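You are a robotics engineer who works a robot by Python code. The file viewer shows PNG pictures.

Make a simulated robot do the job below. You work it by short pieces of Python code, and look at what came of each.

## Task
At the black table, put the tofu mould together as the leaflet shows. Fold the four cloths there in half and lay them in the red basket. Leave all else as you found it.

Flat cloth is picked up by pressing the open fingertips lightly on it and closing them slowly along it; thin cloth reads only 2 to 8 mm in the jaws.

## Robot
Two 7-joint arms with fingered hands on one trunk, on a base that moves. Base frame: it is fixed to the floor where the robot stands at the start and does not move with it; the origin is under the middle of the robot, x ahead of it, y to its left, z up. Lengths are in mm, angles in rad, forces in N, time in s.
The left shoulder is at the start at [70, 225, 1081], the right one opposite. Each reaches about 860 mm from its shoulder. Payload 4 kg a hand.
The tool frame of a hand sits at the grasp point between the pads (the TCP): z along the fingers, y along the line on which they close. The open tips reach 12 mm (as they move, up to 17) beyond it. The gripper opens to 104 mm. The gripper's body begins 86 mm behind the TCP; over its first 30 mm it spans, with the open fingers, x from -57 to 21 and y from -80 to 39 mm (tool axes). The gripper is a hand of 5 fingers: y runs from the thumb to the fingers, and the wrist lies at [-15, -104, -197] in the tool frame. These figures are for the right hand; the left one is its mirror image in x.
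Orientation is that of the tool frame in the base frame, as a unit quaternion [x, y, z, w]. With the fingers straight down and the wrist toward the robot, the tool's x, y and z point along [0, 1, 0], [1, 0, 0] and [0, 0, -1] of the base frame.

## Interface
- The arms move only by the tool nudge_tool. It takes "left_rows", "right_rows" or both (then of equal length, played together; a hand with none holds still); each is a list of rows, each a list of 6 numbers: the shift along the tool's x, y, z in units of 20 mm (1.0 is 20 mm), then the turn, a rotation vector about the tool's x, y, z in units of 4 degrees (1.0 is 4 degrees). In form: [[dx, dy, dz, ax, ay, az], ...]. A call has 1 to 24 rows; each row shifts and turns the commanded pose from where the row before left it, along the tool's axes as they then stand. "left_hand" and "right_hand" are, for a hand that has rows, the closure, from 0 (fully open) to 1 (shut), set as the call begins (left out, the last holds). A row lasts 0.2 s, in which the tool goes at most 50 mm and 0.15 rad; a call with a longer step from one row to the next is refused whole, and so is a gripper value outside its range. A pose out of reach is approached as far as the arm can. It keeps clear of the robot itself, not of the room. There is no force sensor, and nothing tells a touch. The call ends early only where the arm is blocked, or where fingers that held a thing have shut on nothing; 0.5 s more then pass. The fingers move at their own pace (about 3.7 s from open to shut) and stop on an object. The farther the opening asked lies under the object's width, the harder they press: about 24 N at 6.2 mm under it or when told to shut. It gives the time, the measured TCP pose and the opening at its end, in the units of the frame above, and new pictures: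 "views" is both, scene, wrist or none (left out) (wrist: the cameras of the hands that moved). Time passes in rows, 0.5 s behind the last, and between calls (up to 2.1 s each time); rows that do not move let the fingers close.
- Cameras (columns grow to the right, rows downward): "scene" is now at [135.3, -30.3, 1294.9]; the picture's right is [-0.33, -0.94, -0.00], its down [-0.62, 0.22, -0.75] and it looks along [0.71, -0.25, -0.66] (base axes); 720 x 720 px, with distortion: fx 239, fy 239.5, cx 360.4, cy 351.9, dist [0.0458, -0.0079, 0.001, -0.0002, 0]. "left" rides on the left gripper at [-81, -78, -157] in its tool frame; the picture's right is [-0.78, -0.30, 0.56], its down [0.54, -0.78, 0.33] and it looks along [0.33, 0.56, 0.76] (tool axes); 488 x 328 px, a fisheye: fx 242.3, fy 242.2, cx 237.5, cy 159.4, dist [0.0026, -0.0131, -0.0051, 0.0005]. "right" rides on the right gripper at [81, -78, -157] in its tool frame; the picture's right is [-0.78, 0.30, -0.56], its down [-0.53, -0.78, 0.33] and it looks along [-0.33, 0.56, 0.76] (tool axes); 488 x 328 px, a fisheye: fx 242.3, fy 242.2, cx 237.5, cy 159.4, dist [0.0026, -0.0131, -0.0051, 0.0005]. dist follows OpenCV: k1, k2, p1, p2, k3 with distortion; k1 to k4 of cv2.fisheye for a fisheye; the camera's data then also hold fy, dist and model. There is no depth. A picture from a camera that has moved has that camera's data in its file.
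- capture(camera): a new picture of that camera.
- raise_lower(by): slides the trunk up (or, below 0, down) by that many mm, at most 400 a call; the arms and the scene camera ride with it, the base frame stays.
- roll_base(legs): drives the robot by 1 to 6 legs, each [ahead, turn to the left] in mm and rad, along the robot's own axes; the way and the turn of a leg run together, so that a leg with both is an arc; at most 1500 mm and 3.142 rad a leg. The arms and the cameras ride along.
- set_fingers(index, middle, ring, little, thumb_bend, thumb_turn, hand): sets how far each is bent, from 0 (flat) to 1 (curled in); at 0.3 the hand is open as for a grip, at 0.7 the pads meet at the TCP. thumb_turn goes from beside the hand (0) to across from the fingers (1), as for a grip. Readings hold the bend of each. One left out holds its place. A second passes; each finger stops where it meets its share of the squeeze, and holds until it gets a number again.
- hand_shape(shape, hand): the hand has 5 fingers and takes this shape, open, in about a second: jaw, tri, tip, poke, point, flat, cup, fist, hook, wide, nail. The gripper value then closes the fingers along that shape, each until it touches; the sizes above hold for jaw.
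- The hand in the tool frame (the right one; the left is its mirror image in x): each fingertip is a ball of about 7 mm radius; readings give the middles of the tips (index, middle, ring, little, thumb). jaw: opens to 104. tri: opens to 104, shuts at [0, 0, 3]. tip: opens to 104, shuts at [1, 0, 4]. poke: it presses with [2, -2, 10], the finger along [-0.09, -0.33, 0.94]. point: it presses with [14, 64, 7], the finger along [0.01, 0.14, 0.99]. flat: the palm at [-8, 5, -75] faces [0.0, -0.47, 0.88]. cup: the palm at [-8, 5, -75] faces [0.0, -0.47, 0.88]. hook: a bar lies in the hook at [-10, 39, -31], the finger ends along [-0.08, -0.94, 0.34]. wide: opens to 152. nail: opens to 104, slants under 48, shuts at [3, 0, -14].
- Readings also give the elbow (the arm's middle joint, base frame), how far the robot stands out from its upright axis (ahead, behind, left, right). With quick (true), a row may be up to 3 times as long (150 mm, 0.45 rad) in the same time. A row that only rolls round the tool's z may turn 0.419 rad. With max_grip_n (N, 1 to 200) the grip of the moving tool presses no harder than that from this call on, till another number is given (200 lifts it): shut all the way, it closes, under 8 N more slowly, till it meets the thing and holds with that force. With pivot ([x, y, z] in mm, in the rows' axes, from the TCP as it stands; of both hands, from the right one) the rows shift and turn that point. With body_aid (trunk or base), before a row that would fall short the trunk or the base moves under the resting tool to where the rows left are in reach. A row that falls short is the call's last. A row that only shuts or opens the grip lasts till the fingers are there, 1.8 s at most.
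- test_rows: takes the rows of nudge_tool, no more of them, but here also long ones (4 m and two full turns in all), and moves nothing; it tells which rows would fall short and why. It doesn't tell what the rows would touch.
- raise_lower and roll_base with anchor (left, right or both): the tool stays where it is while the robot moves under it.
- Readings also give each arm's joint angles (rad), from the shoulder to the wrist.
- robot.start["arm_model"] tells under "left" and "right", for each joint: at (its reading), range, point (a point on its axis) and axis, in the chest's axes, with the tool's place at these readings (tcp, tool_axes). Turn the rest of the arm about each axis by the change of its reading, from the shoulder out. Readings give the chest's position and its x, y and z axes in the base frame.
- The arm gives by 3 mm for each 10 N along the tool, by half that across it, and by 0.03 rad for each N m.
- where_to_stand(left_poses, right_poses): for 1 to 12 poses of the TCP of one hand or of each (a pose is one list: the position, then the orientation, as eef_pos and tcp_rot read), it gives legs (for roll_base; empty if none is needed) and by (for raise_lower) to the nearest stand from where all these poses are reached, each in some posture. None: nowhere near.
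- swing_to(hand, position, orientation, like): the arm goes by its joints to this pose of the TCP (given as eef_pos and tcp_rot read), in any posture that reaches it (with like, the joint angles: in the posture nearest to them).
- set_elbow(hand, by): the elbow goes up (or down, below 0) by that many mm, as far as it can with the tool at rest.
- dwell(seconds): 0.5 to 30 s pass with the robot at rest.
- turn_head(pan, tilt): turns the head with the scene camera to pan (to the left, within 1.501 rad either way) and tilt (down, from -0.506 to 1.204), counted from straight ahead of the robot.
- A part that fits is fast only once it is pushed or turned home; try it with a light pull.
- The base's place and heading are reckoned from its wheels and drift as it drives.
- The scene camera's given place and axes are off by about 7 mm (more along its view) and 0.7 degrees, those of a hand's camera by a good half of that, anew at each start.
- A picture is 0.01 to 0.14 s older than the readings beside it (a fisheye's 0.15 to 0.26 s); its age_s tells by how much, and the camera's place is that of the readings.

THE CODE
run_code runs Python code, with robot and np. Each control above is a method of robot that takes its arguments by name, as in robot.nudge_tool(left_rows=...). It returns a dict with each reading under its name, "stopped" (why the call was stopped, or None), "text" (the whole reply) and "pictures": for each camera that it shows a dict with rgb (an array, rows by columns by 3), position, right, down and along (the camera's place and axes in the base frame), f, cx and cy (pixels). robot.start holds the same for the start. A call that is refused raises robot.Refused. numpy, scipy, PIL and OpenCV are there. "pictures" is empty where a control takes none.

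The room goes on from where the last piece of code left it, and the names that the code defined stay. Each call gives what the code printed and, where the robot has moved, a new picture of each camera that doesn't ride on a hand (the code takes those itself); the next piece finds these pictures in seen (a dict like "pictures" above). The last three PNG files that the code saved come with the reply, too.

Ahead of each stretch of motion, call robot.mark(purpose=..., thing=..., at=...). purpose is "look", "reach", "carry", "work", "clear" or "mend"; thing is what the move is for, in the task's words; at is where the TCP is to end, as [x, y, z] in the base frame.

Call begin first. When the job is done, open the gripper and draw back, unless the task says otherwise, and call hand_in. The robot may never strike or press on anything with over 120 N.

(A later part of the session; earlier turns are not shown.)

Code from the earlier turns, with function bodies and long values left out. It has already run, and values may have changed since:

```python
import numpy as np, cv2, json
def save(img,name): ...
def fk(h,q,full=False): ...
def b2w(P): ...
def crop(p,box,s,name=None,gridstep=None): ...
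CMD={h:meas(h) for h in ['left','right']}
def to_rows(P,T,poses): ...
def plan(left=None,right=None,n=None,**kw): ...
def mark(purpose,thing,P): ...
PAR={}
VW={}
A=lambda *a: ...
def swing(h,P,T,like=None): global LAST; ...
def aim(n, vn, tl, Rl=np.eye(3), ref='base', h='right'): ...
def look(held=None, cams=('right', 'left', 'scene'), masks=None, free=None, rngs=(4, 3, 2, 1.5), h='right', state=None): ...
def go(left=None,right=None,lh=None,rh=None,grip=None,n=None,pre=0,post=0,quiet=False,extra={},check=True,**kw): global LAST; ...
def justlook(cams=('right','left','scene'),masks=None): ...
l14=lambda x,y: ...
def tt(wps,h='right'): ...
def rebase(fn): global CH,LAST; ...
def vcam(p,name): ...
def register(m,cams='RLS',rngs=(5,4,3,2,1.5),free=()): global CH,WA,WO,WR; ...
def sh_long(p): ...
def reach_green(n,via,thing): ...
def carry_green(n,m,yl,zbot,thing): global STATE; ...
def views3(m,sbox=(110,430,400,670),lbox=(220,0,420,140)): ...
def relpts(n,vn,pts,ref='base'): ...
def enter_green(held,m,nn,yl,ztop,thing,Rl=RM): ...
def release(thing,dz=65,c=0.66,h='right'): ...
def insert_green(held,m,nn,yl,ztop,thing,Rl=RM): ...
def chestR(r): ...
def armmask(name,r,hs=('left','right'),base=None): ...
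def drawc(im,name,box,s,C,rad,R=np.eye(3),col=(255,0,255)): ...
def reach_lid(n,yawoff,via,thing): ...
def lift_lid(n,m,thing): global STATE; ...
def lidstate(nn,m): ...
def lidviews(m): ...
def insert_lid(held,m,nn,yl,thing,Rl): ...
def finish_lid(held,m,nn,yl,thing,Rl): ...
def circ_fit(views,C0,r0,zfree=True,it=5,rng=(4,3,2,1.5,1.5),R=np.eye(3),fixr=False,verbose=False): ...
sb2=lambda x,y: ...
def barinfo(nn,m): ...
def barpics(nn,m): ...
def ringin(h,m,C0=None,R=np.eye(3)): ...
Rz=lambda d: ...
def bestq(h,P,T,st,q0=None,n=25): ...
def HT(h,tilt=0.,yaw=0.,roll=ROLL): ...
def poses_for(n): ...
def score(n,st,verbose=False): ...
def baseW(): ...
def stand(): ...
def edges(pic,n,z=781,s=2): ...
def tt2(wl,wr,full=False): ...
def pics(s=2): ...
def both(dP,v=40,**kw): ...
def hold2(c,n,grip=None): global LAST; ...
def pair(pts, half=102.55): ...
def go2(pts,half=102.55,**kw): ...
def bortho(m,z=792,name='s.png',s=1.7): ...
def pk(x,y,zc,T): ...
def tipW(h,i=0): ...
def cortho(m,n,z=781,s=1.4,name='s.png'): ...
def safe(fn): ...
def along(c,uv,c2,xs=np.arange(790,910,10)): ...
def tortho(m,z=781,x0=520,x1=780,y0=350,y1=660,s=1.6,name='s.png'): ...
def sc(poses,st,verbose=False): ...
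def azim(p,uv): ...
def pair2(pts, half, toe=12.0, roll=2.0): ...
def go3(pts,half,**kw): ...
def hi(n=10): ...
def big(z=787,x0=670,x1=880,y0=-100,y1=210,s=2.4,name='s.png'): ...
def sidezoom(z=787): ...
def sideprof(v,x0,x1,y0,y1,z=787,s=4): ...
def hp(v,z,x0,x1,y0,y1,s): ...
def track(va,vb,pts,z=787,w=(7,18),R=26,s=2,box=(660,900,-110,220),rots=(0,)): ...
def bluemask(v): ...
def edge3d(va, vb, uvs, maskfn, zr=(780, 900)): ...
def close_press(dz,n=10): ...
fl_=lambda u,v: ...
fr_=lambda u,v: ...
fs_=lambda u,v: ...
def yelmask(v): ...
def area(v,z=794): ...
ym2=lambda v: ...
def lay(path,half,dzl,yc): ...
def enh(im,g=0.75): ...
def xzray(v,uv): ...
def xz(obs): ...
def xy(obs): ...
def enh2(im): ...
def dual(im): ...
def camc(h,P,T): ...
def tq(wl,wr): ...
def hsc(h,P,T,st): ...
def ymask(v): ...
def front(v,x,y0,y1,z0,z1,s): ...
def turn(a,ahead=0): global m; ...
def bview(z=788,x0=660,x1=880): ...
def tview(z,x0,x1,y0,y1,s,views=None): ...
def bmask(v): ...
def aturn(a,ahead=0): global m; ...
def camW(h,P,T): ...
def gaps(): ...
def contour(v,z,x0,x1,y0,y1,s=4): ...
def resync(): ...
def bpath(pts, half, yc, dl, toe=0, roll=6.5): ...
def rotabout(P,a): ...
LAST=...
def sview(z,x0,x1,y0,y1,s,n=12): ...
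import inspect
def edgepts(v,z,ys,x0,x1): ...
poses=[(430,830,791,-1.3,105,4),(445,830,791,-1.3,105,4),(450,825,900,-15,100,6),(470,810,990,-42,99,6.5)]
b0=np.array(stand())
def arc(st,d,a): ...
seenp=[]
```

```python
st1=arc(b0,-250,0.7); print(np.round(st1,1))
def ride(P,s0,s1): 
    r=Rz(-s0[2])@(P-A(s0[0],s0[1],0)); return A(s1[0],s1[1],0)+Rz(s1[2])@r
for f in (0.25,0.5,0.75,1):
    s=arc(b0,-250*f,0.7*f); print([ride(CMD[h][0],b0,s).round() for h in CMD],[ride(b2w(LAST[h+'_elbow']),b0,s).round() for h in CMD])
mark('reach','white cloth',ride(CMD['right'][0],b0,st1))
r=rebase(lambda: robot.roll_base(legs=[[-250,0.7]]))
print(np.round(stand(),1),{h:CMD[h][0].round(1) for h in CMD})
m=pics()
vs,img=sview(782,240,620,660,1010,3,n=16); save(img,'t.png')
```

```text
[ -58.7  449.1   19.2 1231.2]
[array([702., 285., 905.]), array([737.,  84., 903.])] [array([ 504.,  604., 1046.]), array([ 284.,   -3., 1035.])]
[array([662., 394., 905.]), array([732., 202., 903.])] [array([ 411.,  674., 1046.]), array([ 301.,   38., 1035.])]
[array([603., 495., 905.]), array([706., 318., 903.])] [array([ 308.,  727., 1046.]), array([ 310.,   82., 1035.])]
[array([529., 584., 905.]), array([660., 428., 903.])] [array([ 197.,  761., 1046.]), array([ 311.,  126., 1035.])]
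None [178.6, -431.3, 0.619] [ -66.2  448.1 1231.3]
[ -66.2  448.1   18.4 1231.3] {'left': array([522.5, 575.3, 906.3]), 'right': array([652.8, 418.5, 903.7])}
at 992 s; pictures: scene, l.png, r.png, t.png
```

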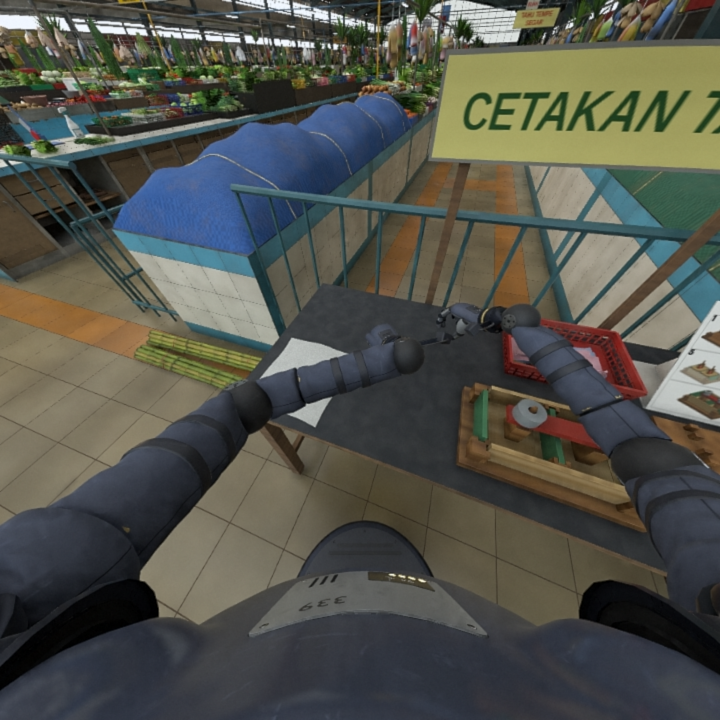

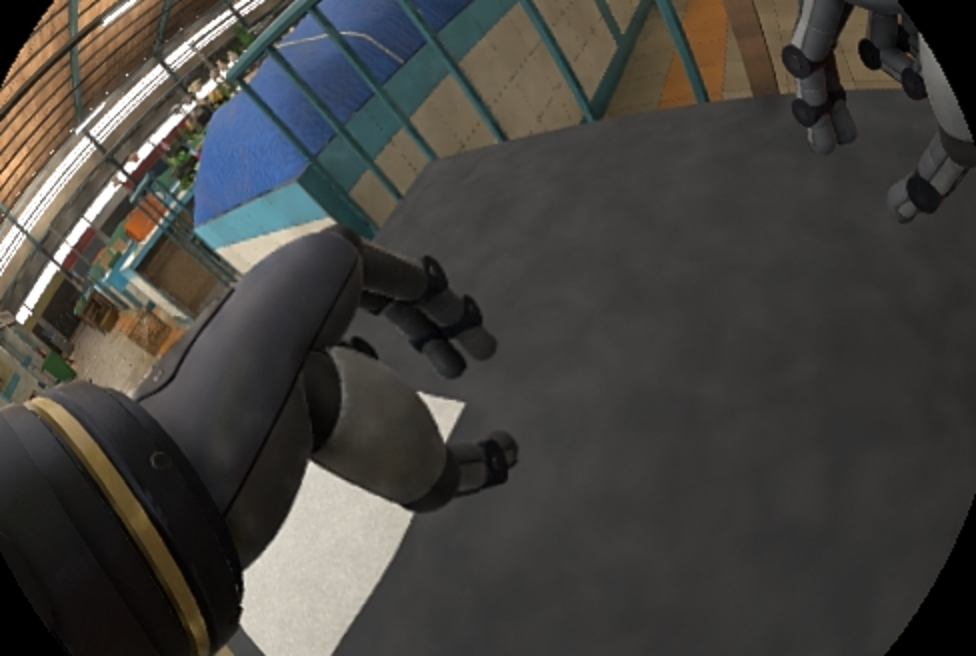

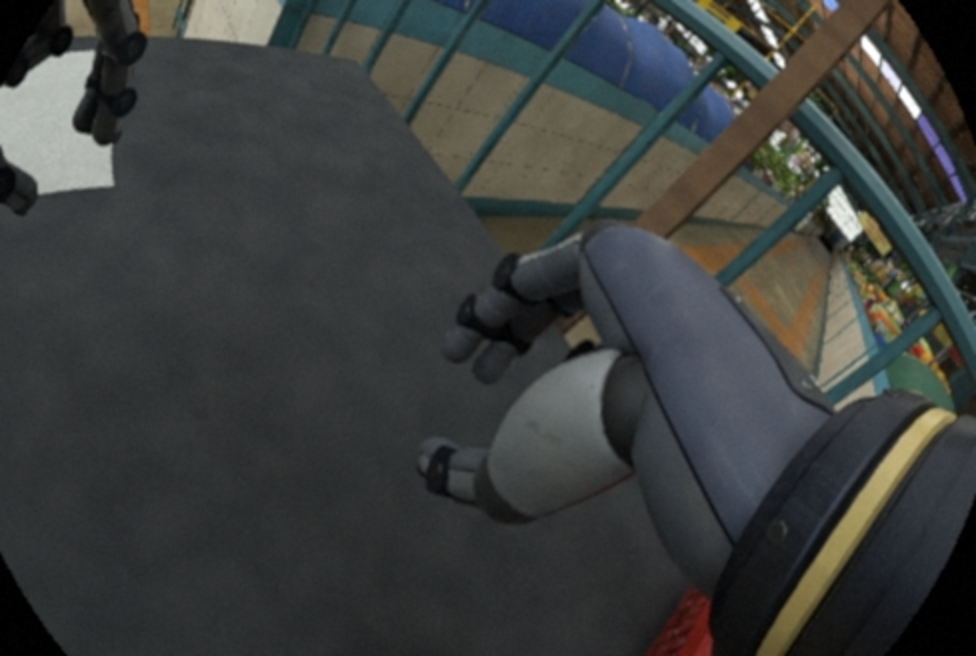

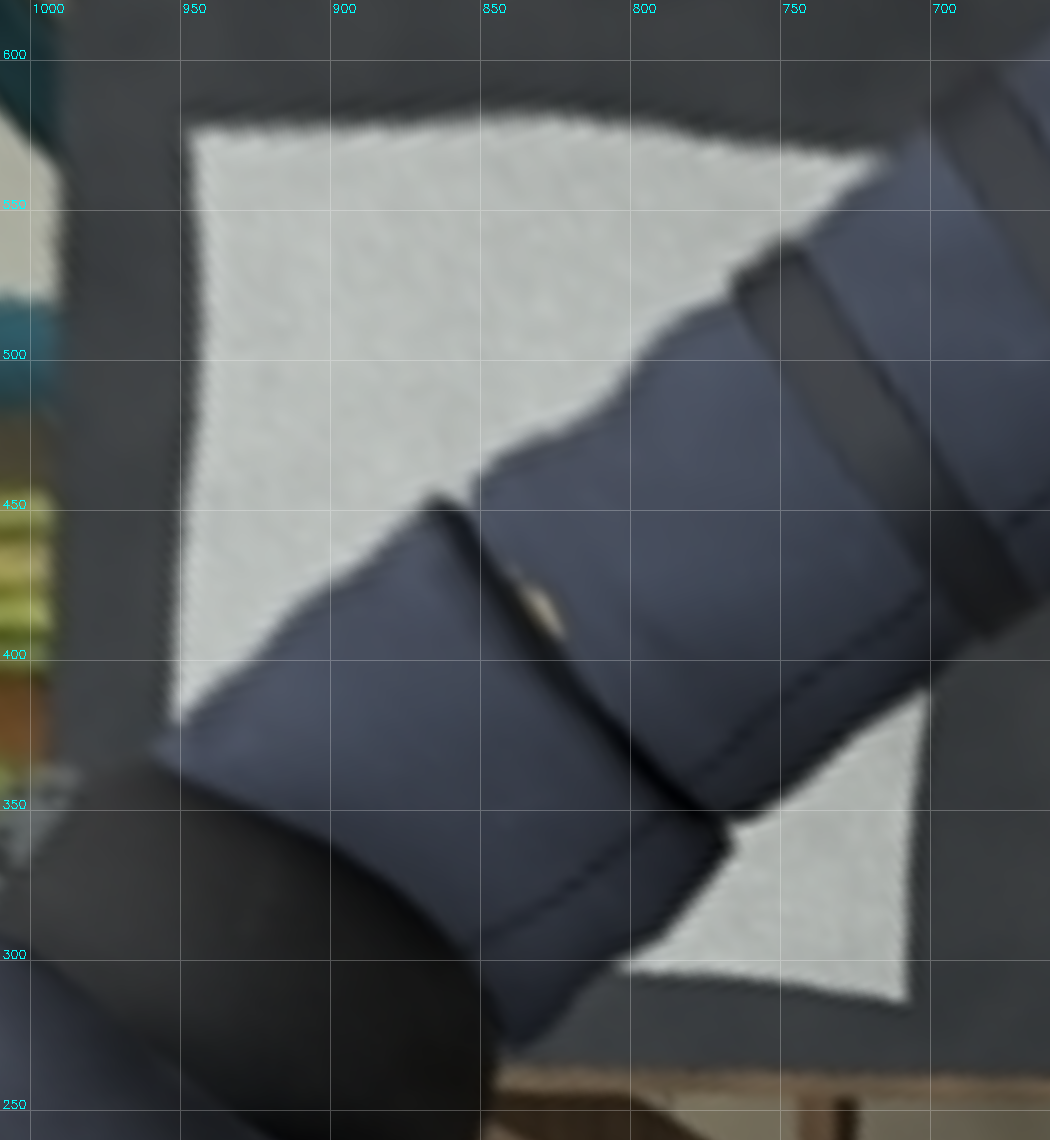

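```python
TL=HT('left',-1.3,-1.5,4); TR=HT('right',-1.3,-1.5,4)
wl=[(A(490,760,905),HT('left',-9,18,6),42),(A(450,905,875),HT('left',-3,2,4.5),35),(A(443,930,830),TL,18)]
wr=[(A(560,570,905),HT('right',-9,19,6),42),(A(462,692,875),HT('right',-3,2,4.5),35),(A(438,720,830),TR,18)]
print(tq(wl,wr))
hs,ps,rows,N=plan(left=wl,right=wr)
print(N,[round(float(np.linalg.norm(camW('left',*a)-camW('right',*b)))) for a,b in zip(ps['left'],ps['right'])])
```

```text
right hand would fall short: row 4, 5, 6, 7, 8, 9, 10, 11, 12, 13 (row 4: joint 5, 7 at its end (1 is at the shoulder); short by 41.0 mm and 0.105 rad; the last pose is i
14 [79, 73, 68, 63, 61, 62, 62, 63, 64, 68, 72, 72, 71, 70]
at 992 s; pictures: scene
```

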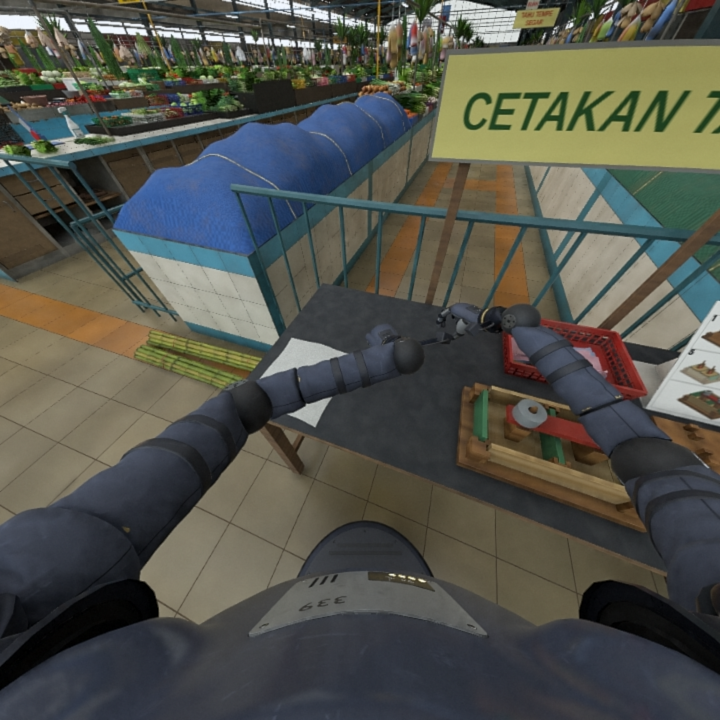

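```python
def tqf(wl,wr):
    hs,ps,rows,N=plan(left=wl,right=wr); k=int(np.ceil(N/24))
    return robot.test_rows(**{h+'_rows':to_rows(*CMD[h],ps[h][::-1][::k][::-1]) for h in hs})['text'].split('\n')[0]
print(tqf(None,wr)); print(tqf(wl,None))
st=stand()
print(hsc('right',A(438,720,830),TR,st)); print(hsc('right',A(438,720,791),TR,st)); print(hsc('right',*CMD['right'],st))
print([ (j['range']) for j in robot.start['arm_model']['right']['joints']] if 'joints' in robot.start['arm_model']['right'] else robot.start['arm_model']['right'])
```

```text
right hand would fall short: row 4, 5, 6, 7, 8, 9, 10, 11, 12, 13 (row 4: joint 5, 7 at its end (1 is at the shoulder); short by 41.0 mm and 0.105 rad; the last pose is in reach with the trunk moved by 50.0 mm; with body_aid the robot looks for a place from which the rows are in reach)
every row is in reach
(np.float64(0.0), np.float64(0.33), [1.05, -0.07, -1.54, 1.21, 0.39, -1.47, 1.75])
(np.float64(0.0), np.float64(0.31), [0.98, -0.1, -1.54, 1.11, 0.31, -1.4, 1.74])
(np.float64(0.0), np.float64(1.13), [1.06, 0.89, -1.3, 1.38, 1.33, -0.45, 0.09])
{'at': [-0.05114, 2.4768, -0.60319, 2.15426, -0.41364, 0.06964, 2.68519], 'range': [[-1.15192, 2.96706], [-0.40143, 2.56563], [-2.56563, 2.56563], [0.03491, 2.51327], [-2.86234, 2.86234], [-2.00713, 2.00713], [-3.00197, 3.00197]], 'point': [[69.8, -154.9, 0.1], [69.8, -224.9, 0.1], [73.8, -285.9, 77.9], [99.1, -437.4, 251.7], [173.1, -455.8, 185.1], [310.0, -462.7, 25.0], [343.1, -462.9, -19.0]], 'axis': [[0.0, -1.0, 0.0001], [-0.9987, 0.0, 0.0509], [0.0401, -0.6168, 0.7861], [0.5924, 0.6482, 0.4784], [0.6494, -0.0328, -0.7597], [0.3508, 0.8993, 0.2611], [0.6009, -0.0024, -0.7993]], 'slides': [False, False, False, False, False, False, False], 'tcp': [414.2, -448.4, -172.4], 'tool_axes':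 [[-0.0017, 1.0, -0.0043], [1.0, 0.0017, -0.0011], [-0.0011, -0.0043, -1.0]]}
at 992 s; pictures: scene
```

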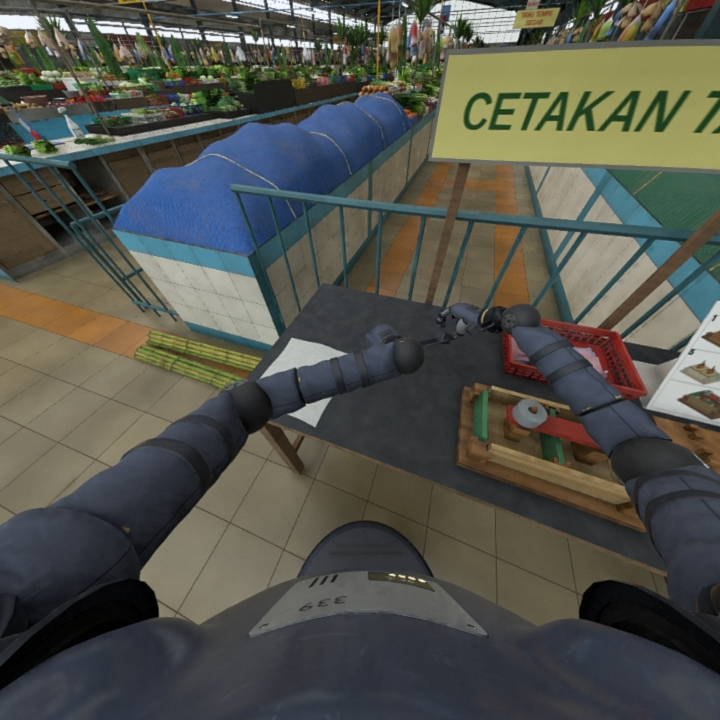

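```python
for t1,y1,z1 in ((-35,35,930),(-45,35,940),(-45,45,940),(-30,50,930),(-55,38,950)):
    wr=[(A(640,470,z1),HT('right',t1,y1,6),42),(A(560,600,z1),HT('right',t1+8,y1-15,6),42),(A(465,700,880),HT('right',-10,4,4.5),35),(A(438,720,830),TR,18)]
    print(t1,y1,z1,tqf(None,wr)[:150])
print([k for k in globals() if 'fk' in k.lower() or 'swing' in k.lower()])
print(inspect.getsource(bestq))
```

```text
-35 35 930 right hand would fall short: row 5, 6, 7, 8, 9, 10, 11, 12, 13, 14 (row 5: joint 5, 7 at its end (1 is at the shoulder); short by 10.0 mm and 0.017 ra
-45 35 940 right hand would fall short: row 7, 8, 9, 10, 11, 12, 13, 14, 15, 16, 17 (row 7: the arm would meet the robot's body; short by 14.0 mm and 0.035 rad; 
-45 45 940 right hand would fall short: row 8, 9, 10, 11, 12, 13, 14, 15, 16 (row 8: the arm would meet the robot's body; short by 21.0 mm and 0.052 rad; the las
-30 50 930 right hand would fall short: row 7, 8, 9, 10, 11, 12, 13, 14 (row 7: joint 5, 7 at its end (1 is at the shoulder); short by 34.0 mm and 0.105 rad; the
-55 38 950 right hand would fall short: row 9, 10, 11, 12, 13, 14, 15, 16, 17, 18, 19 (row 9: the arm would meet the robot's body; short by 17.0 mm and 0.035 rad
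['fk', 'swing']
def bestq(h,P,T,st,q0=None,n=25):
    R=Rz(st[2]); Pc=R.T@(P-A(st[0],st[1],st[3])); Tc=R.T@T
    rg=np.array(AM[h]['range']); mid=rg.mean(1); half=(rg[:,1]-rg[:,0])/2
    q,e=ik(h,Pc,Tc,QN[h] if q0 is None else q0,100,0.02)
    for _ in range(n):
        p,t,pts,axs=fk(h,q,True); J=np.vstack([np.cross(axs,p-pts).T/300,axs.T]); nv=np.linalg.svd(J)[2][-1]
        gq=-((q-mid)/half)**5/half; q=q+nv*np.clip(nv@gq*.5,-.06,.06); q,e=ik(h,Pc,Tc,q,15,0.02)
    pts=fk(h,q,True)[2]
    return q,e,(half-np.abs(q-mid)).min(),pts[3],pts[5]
at 992 s; pictures: scene
```

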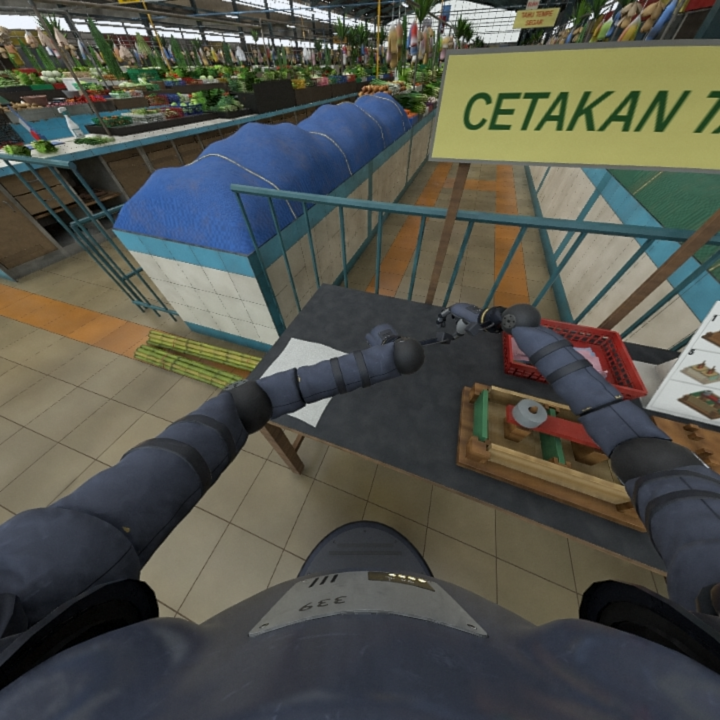

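```python
Pt=A(470,680,900); Tt=HT('right',-5,2,4)
q1=bestq('right',Pt,Tt,st,n=15)[0]; q0=np.array(LAST['right_joint angles']); print(q1.round(2))
R=Rz(st[2]); o=A(st[0],st[1],st[3])
for f in np.linspace(0,1,9):
    p,t,pts,axs=fk('right',q0+(q1-q0)*f,True); P=o+R@p; T=R@t
    print(round(f,2),P.round(),'z',T[:,2].round(2),'cam',camW('right',P,T).round(),'elbow',(o+R@pts[3]).round(),'wrist',(o+R@pts[5]).round())
```

```text
[ 1.2  0.1 -1.5  1.5  0.5 -1.5  1.7]
0.0 [652. 418. 904.] z [ 0.1  0.3 -0.9] cam [ 520.  387. 1041.] elbow [ 300.  121. 1035.] wrist [ 559.  289. 1062.]
0.12 [637. 530. 966.] z [ 0.2  0.6 -0.8] cam [ 498.  442. 1067.] elbow [ 313.  147. 1035.] wrist [ 549.  348. 1061.]
0.25 [ 623.  607. 1031.] z [ 0.2  0.8 -0.6] cam [ 480.  492. 1093.] elbow [ 326.  174. 1038.] wrist [ 534.  404. 1063.]
0.38 [ 618.  655. 1078.] z [ 0.3  0.9 -0.4] cam [ 467.  541. 1118.] elbow [ 337.  202. 1043.] wrist [ 512.  458. 1068.]
0.5 [ 618.  687. 1091.] z [ 0.3  0.9 -0.3] cam [ 458.  589. 1137.] elbow [ 347.  230. 1052.] wrist [ 486.  507. 1074.]
0.62 [ 613.  710. 1068.] z [ 0.4  0.8 -0.4] cam [ 450.  638. 1143.] elbow [ 355.  258. 1063.] wrist [ 456.  551. 1079.]
0.75 [ 588.  723. 1015.] z [ 0.4  0.7 -0.6] cam [ 438.  685. 1131.] elbow [ 361.  285. 1076.] wrist [ 422.  590. 1084.]
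0.88 [538. 716. 952.] z [ 0.3  0.4 -0.9] cam [ 414.  724. 1100.] elbow [ 365.  312. 1091.] wrist [ 386.  622. 1086.]
1.0 [470. 680. 900.] z [ 0.1  0.1 -1. ] cam [ 376.  747. 1055.] elbow [ 367.  338. 1107.] wrist [ 350.  647. 1086.]
at 992 s; pictures: none, as the robot has not moved
```

```python
wl=[(A(490,760,905),HT('left',-9,18,6),42),(A(450,905,878),HT('left',-3,2,4.5),35),(A(443,930,842),TL,18)]
mark('reach','white cloth',wl[-1][0])
go(left=wl,lh=0.57)
Pt=A(440,712,862); Tt=HT('right',-1.3,-1.5,4)
q1=bestq('right',Pt,Tt,st,n=15)[0]
mark('reach','white cloth',Pt)
try:
    swing('right',Pt,Tt,like=q1)
except robot.Refused as e: print('refused',e)
m=pics(); vl,vr=hi(10)
vs,img=sview(782,250,610,670,990,2,n=12); save(img,'t.png')
tview(782,250,610,670,990,2)
```

```text
t 995.0 stopped None
left P [442.6 930.1 841. ] err [-0.4  0.1 -1. ] rot err(deg,W) [-0.07, 0.22, -0.1] open 45.2 q [1.0, 0.88, -1.28, 1.32, 1.28, -0.66, 0.09] elbow [  35.  974. 1115.]
t 999.5 stopped None
right P [440.1 712.2 861.8] err [ 0.1  0.2 -0.2] rot err(deg,W) [-0.05, -0.3, -0.03] open 31.3 q [1.11, -0.03, -1.54, 1.32, 0.44, -1.54, 1.76] elbow [ 344.  378. 1086.]
at 1000 s; pictures: scene, r.png, t.png, s.png
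```

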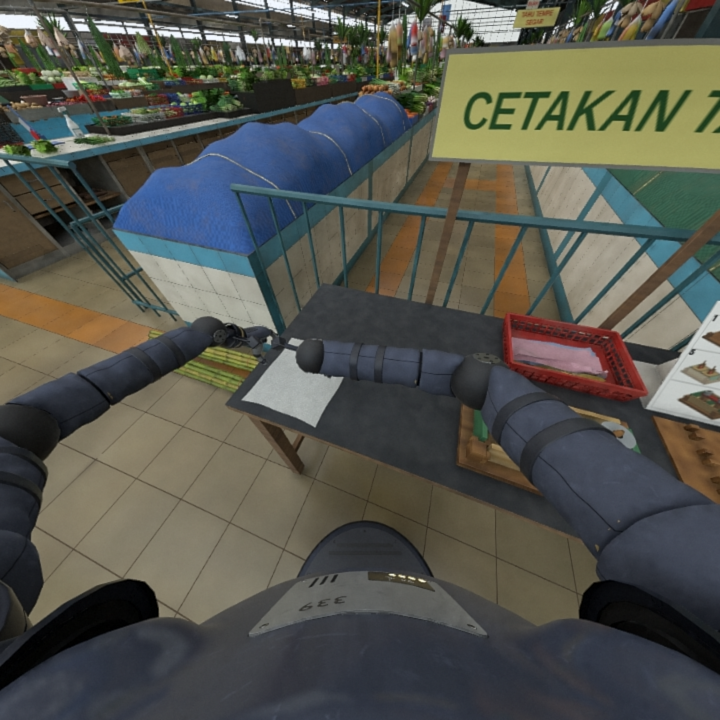

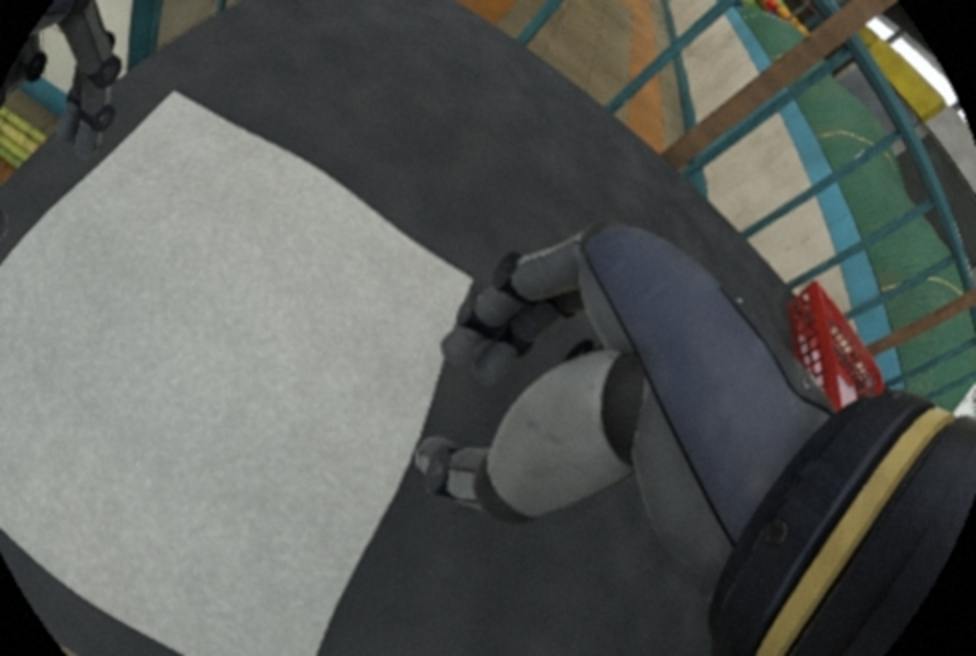

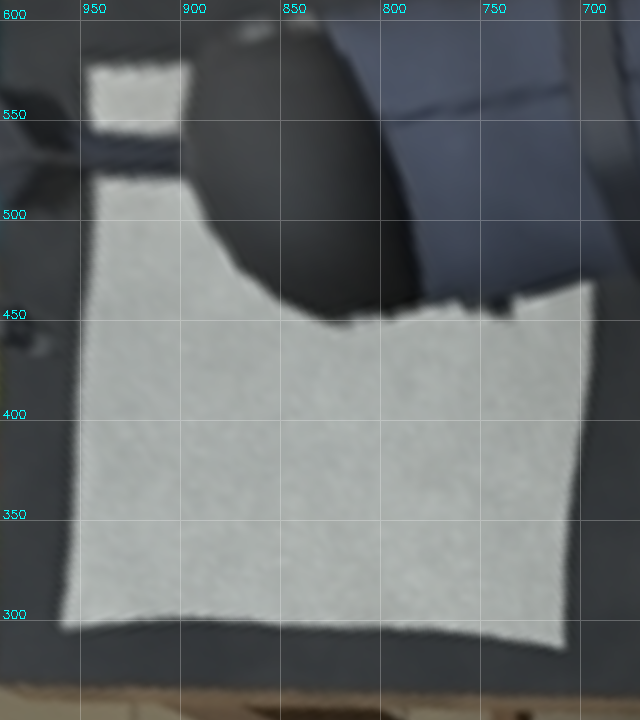

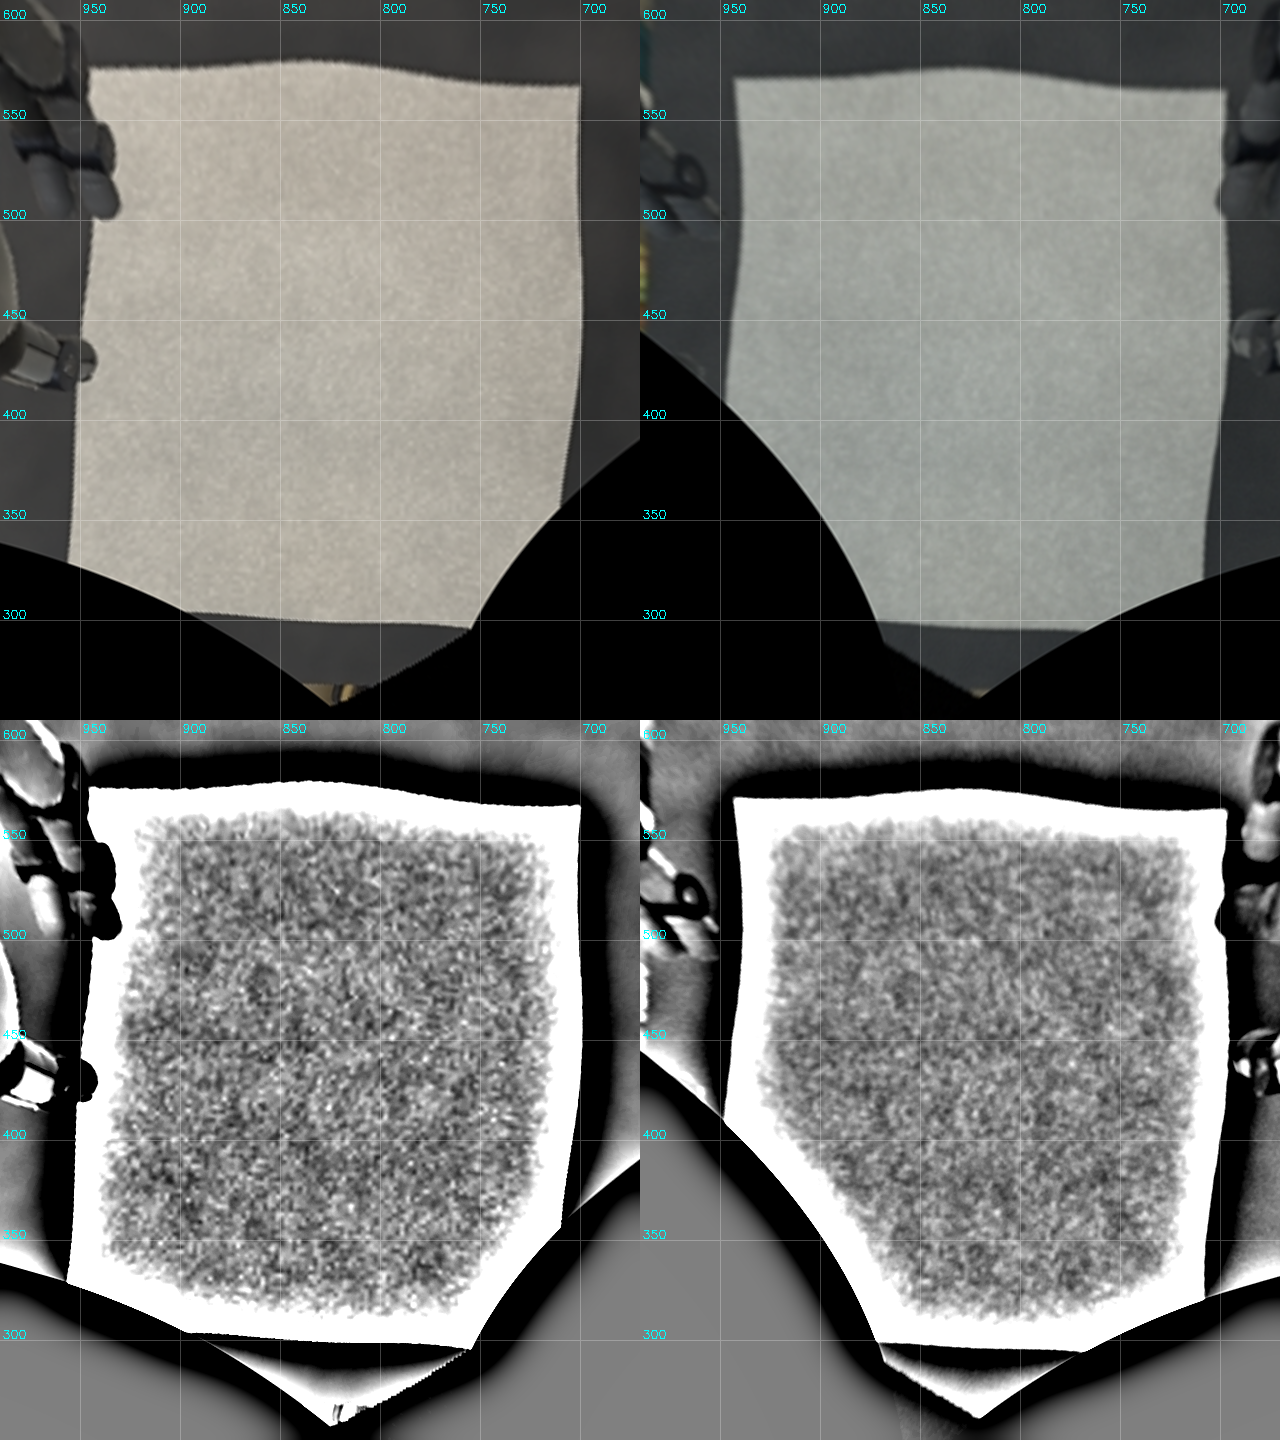

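```python
TL=HT('left',-1.3,-2.5,4.2); TR=HT('right',-1.3,-2.0,4.2)
PL=A(449,928.5,790.7); PR=A(438,718.5,790.7)
print(np.linalg.norm(camW('left',PL,TL)-camW('right',PR,TR)))
wl=[(PL+A(0,0,14),TL,12),(PL,TL,4)]; wr=[(PR+A(0,0,14),TR,14),(PR,TR,4)]
mark('reach','white cloth',PR)
go(left=wl,right=wr,lh=0.57,rh=0.57,post=1)
gaps()
for h in ('left','right'): print(h,[tipW(h,i).round(1) for i in (0,1,4)])
m=pics(); vl,vr=hi(8)
```

```text
72.46788038737657
t 1001.8 stopped None
left P [449.2 928.8 792.5] err [0.2 0.3 1.8] rot err(deg,W) [0.05, 0.11, -0.07] open 45.2 q [0.96, 0.79, -1.31, 1.17, 1.35, -0.57, -0.04] elbow [  51.  958. 1094.]
right P [438.  718.8 792.4] err [-0.   0.3  1.7] rot err(deg,W) [-0.16, -0.21, 0.06] open 43.8 q [1.01, -0.09, -1.58, 1.12, 0.35, -1.4, 1.78] elbow [ 318.  392. 1056.]
left gap idx 60.0 mid 59.8 open 45.2 [[-8.7, 30.0, 4.0], [8.5, 29.8, 4.8], [-0.3, -30.0, 3.3]]
right gap idx 60.1 mid 59.8 open 43.8 [[8.9, 30.0, 3.5], [-9.3, 29.7, 4.1], [-0.5, -30.1, 2.9]]
left [array([478.9, 918.5, 789.8]), array([479.5, 935.6, 787.7]), array([419.3, 929.7, 788.6])]
right [array([468.4, 726.9, 790.3]), array([467.5, 708.8, 788.4]), array([408. , 719.5, 788.7])]
at 1002 s; pictures: scene, l.png, r.png
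```

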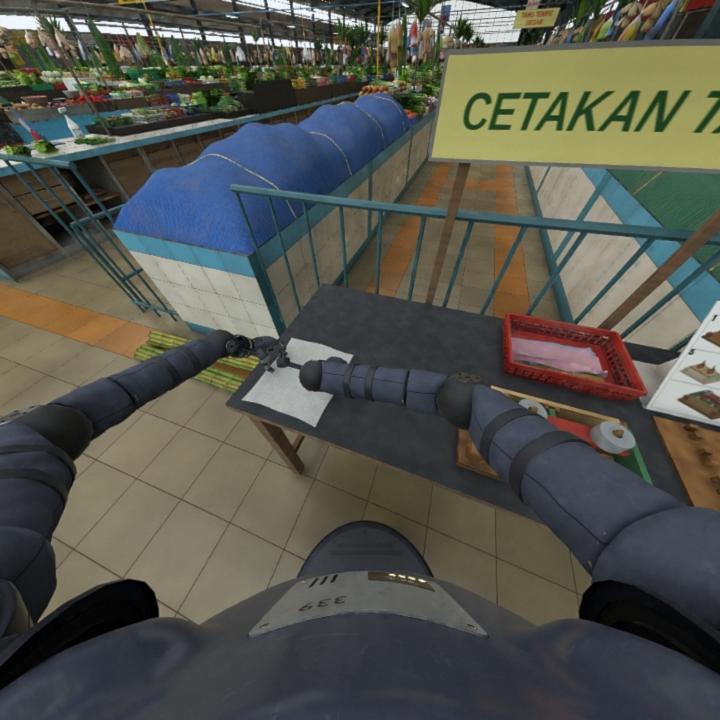

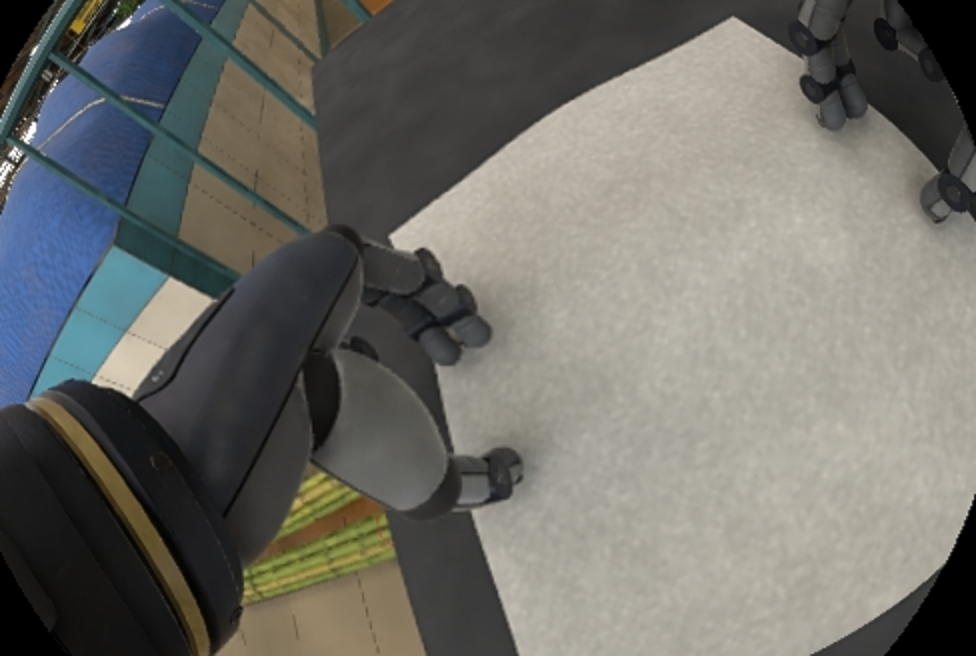

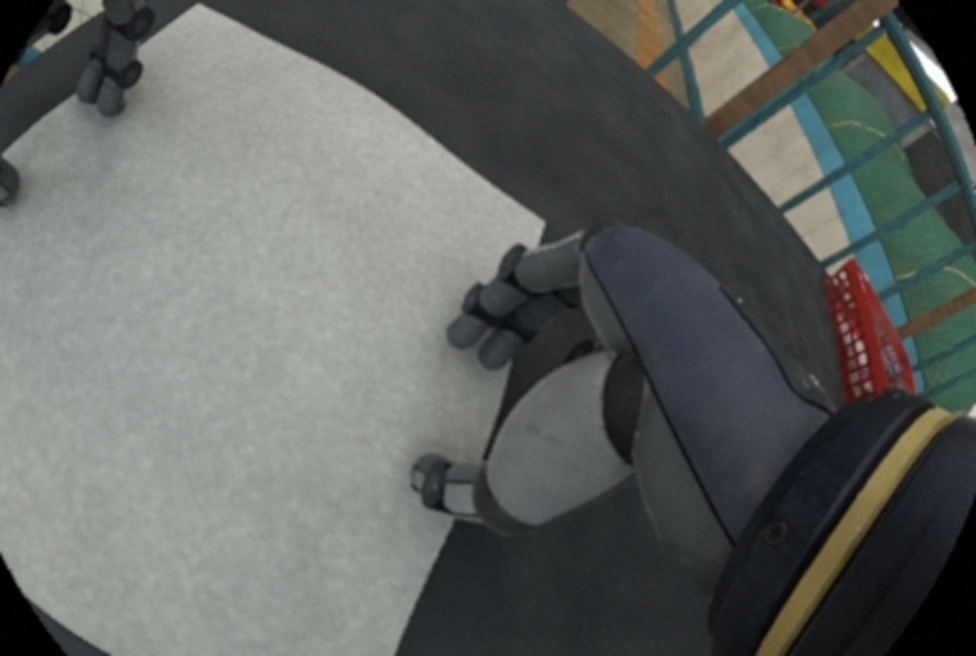

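```python
d=Rz(-2.2)@A(9,0,0)
mark('work','white cloth',PR+d*2)
go(left=[(PL+d,TL,3)],right=[(PR+d,TR,3)],lh=0.8,rh=0.8,n=5,ease=False)
gaps()
for h in ('left','right'): print(h,[tipW(h,i).round(1) for i in (0,1,4)])
m=pics(); vl,vr=hi(8)
tview(782,270,610,670,990,2)
```

```text
t 1003.3 stopped None
left P [457.8 927.6 790.7] err [-0.2 -0.6  0. ] rot err(deg,W) [0.05, 0.1, -0.24] open 14.8 q [0.96, 0.77, -1.31, 1.13, 1.36, -0.57, -0.06] elbow [  59.  954. 1092.]
right P [447.1 718.4 791.4] err [0.1 0.2 0.7] rot err(deg,W) [-0.29, -0.03, 0.06] open 13.0 q [1.02, -0.09, -1.6, 1.1, 0.38, -1.37, 1.78] elbow [ 320.  393. 1061.]
left gap idx 23.5 mid 21.9 open 14.8 [[-7.6, 13.4, 3.2], [8.7, 11.8, 2.2], [-1.2, -10.1, 2.1]]
right gap idx 16.1 mid 15.9 open 13.0 [[7.5, 11.5, 3.4], [-9.0, 11.3, 1.6], [1.3, -4.6, -0.6]]
left [array([470.9, 919.1, 788.3]), array([470.1, 935.5, 788.1]), array([447.7, 926.7, 788.5])]
right [array([458.9, 725.7, 788.8]), array([458.1, 709.1, 789.5]), array([442.5, 719.8, 792. ])]
at 1003 s; pictures: scene, l.png, r.png, s.png
```

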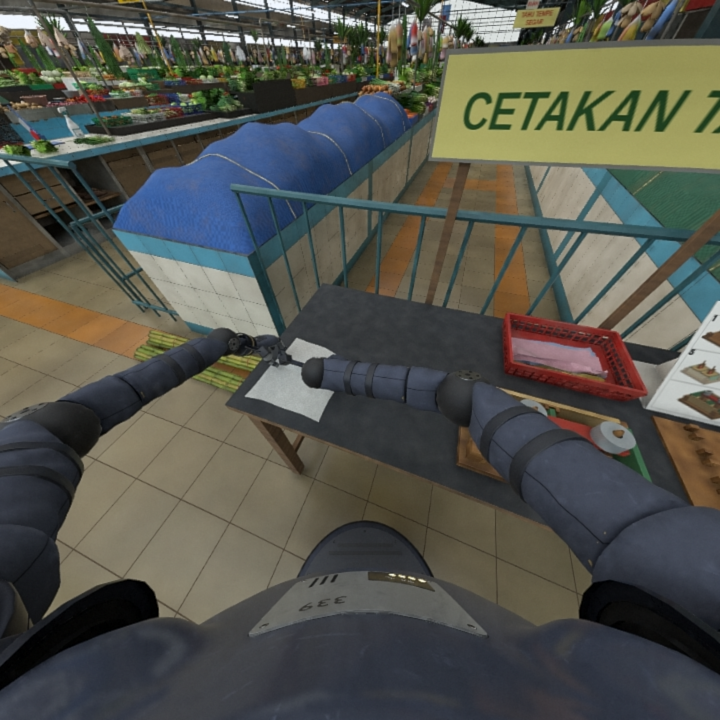

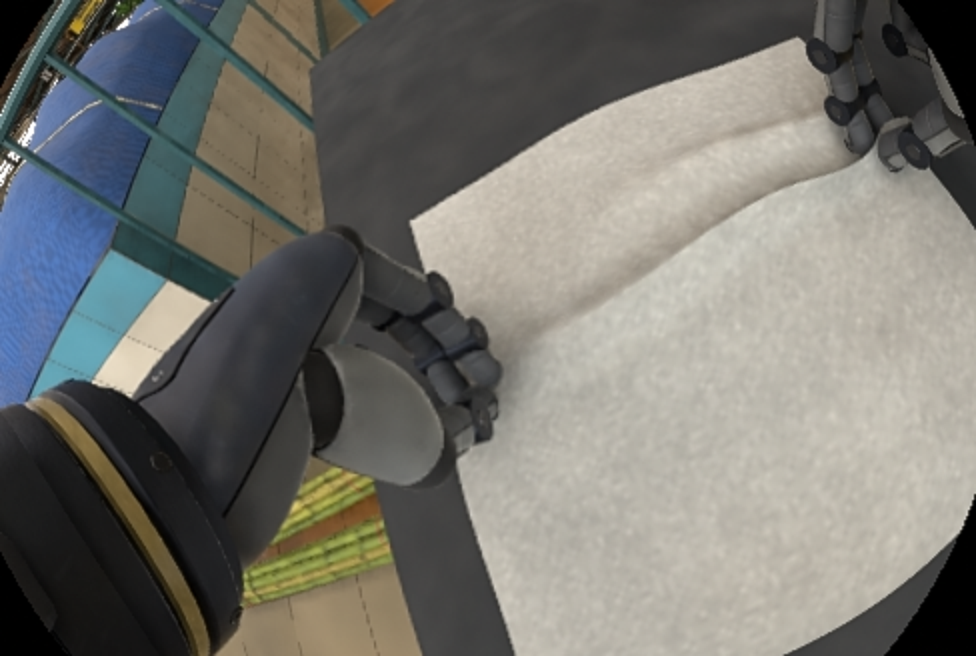

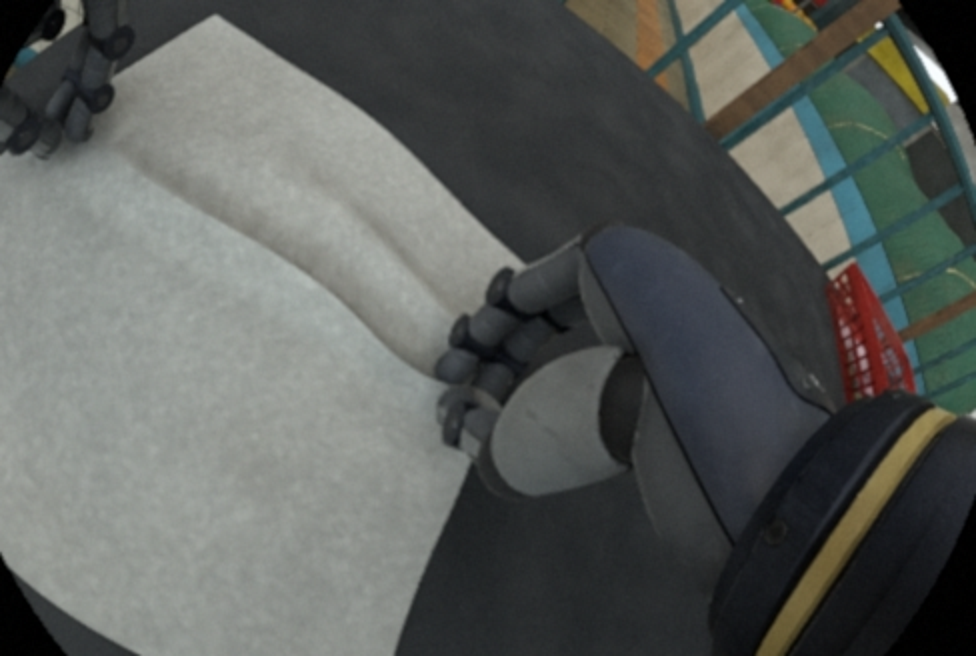

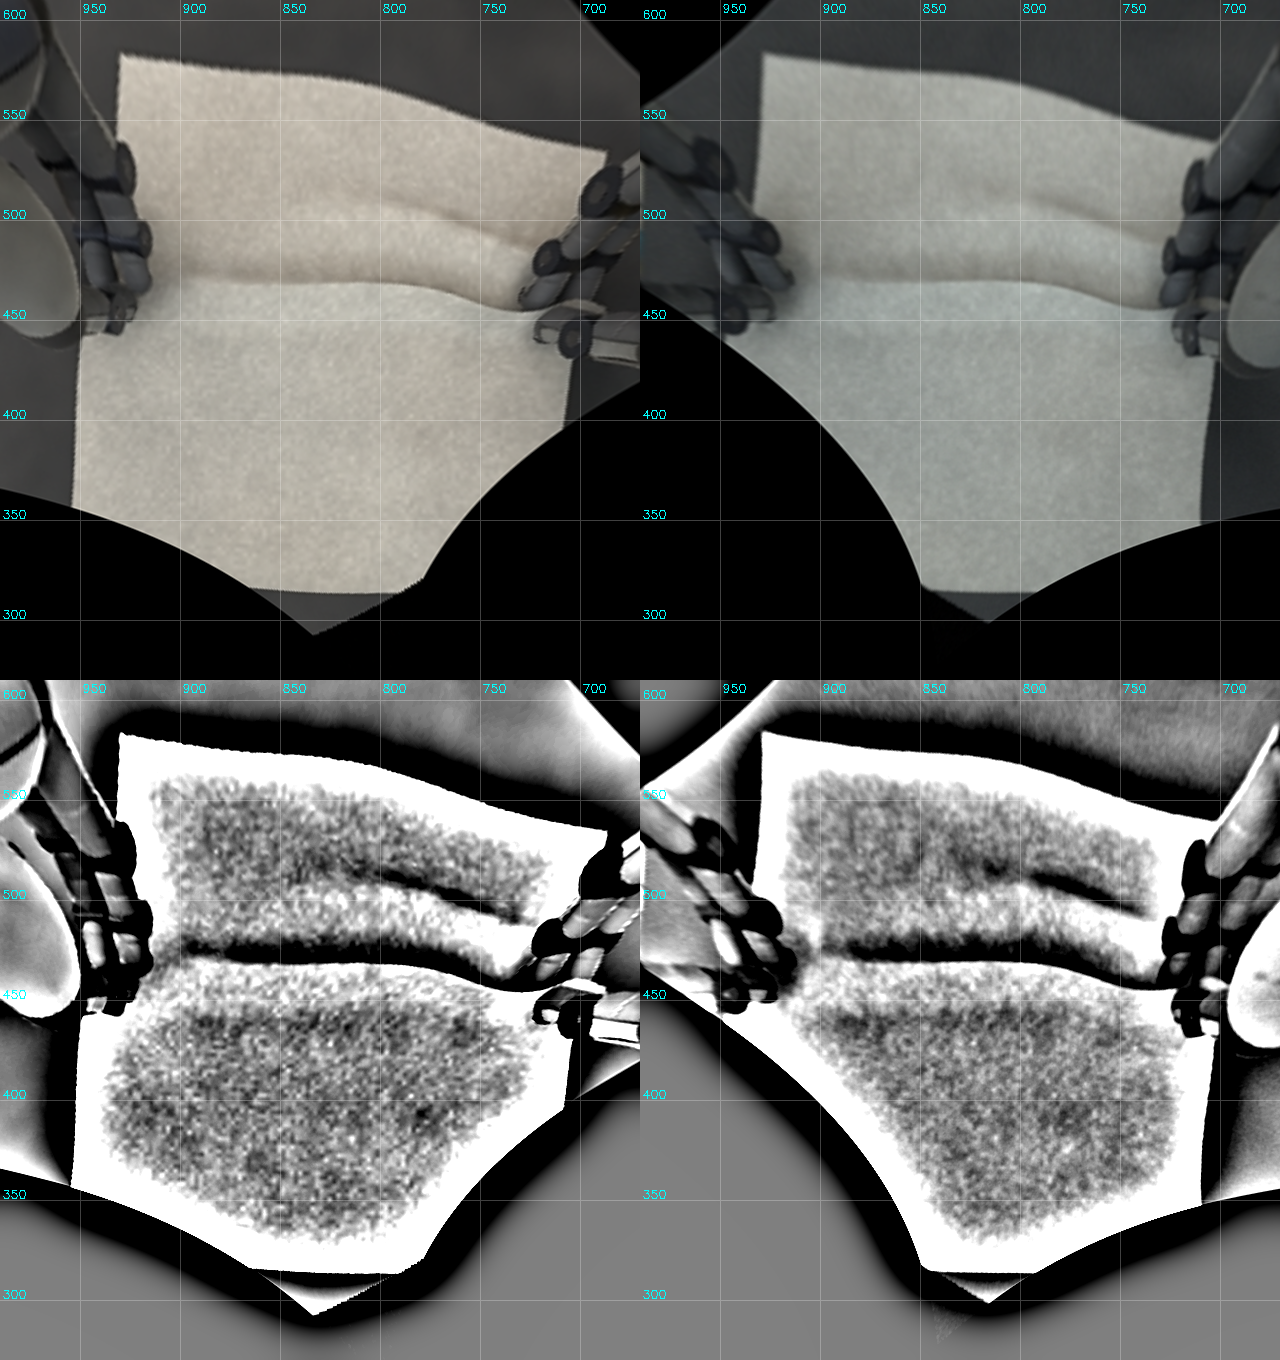

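```python
vs,img=sview(782,270,610,670,990,2,n=12); save(img,'s.png')
print('near S',edgepts(vs,782,[945,928,880,830,780,740,720],360,285))
print('far L',edgepts(vl,782,[920,880,830,780,740,720,700],520,600))
a=np.asarray(crop(vl,(378,10,488,120),7)); b=np.asarray(crop(vr,(170,140,280,250),7))
c=np.asarray(crop(vr,(0,10,110,120),7)); d_=np.asarray(crop(vl,(190,140,300,250),7))
save(np.vstack([np.hstack([a,b]),np.hstack([c,d_])]),'t.png')
```

```text
near S [310.5, 312.5, 314.0, 310.5, 309.5, 307.0, 304.5]
far L [582.0, 576.0, 572.5, 560.5, 546.5, 541.0, 537.0]
at 1003 s; pictures: s.png, t.png
```

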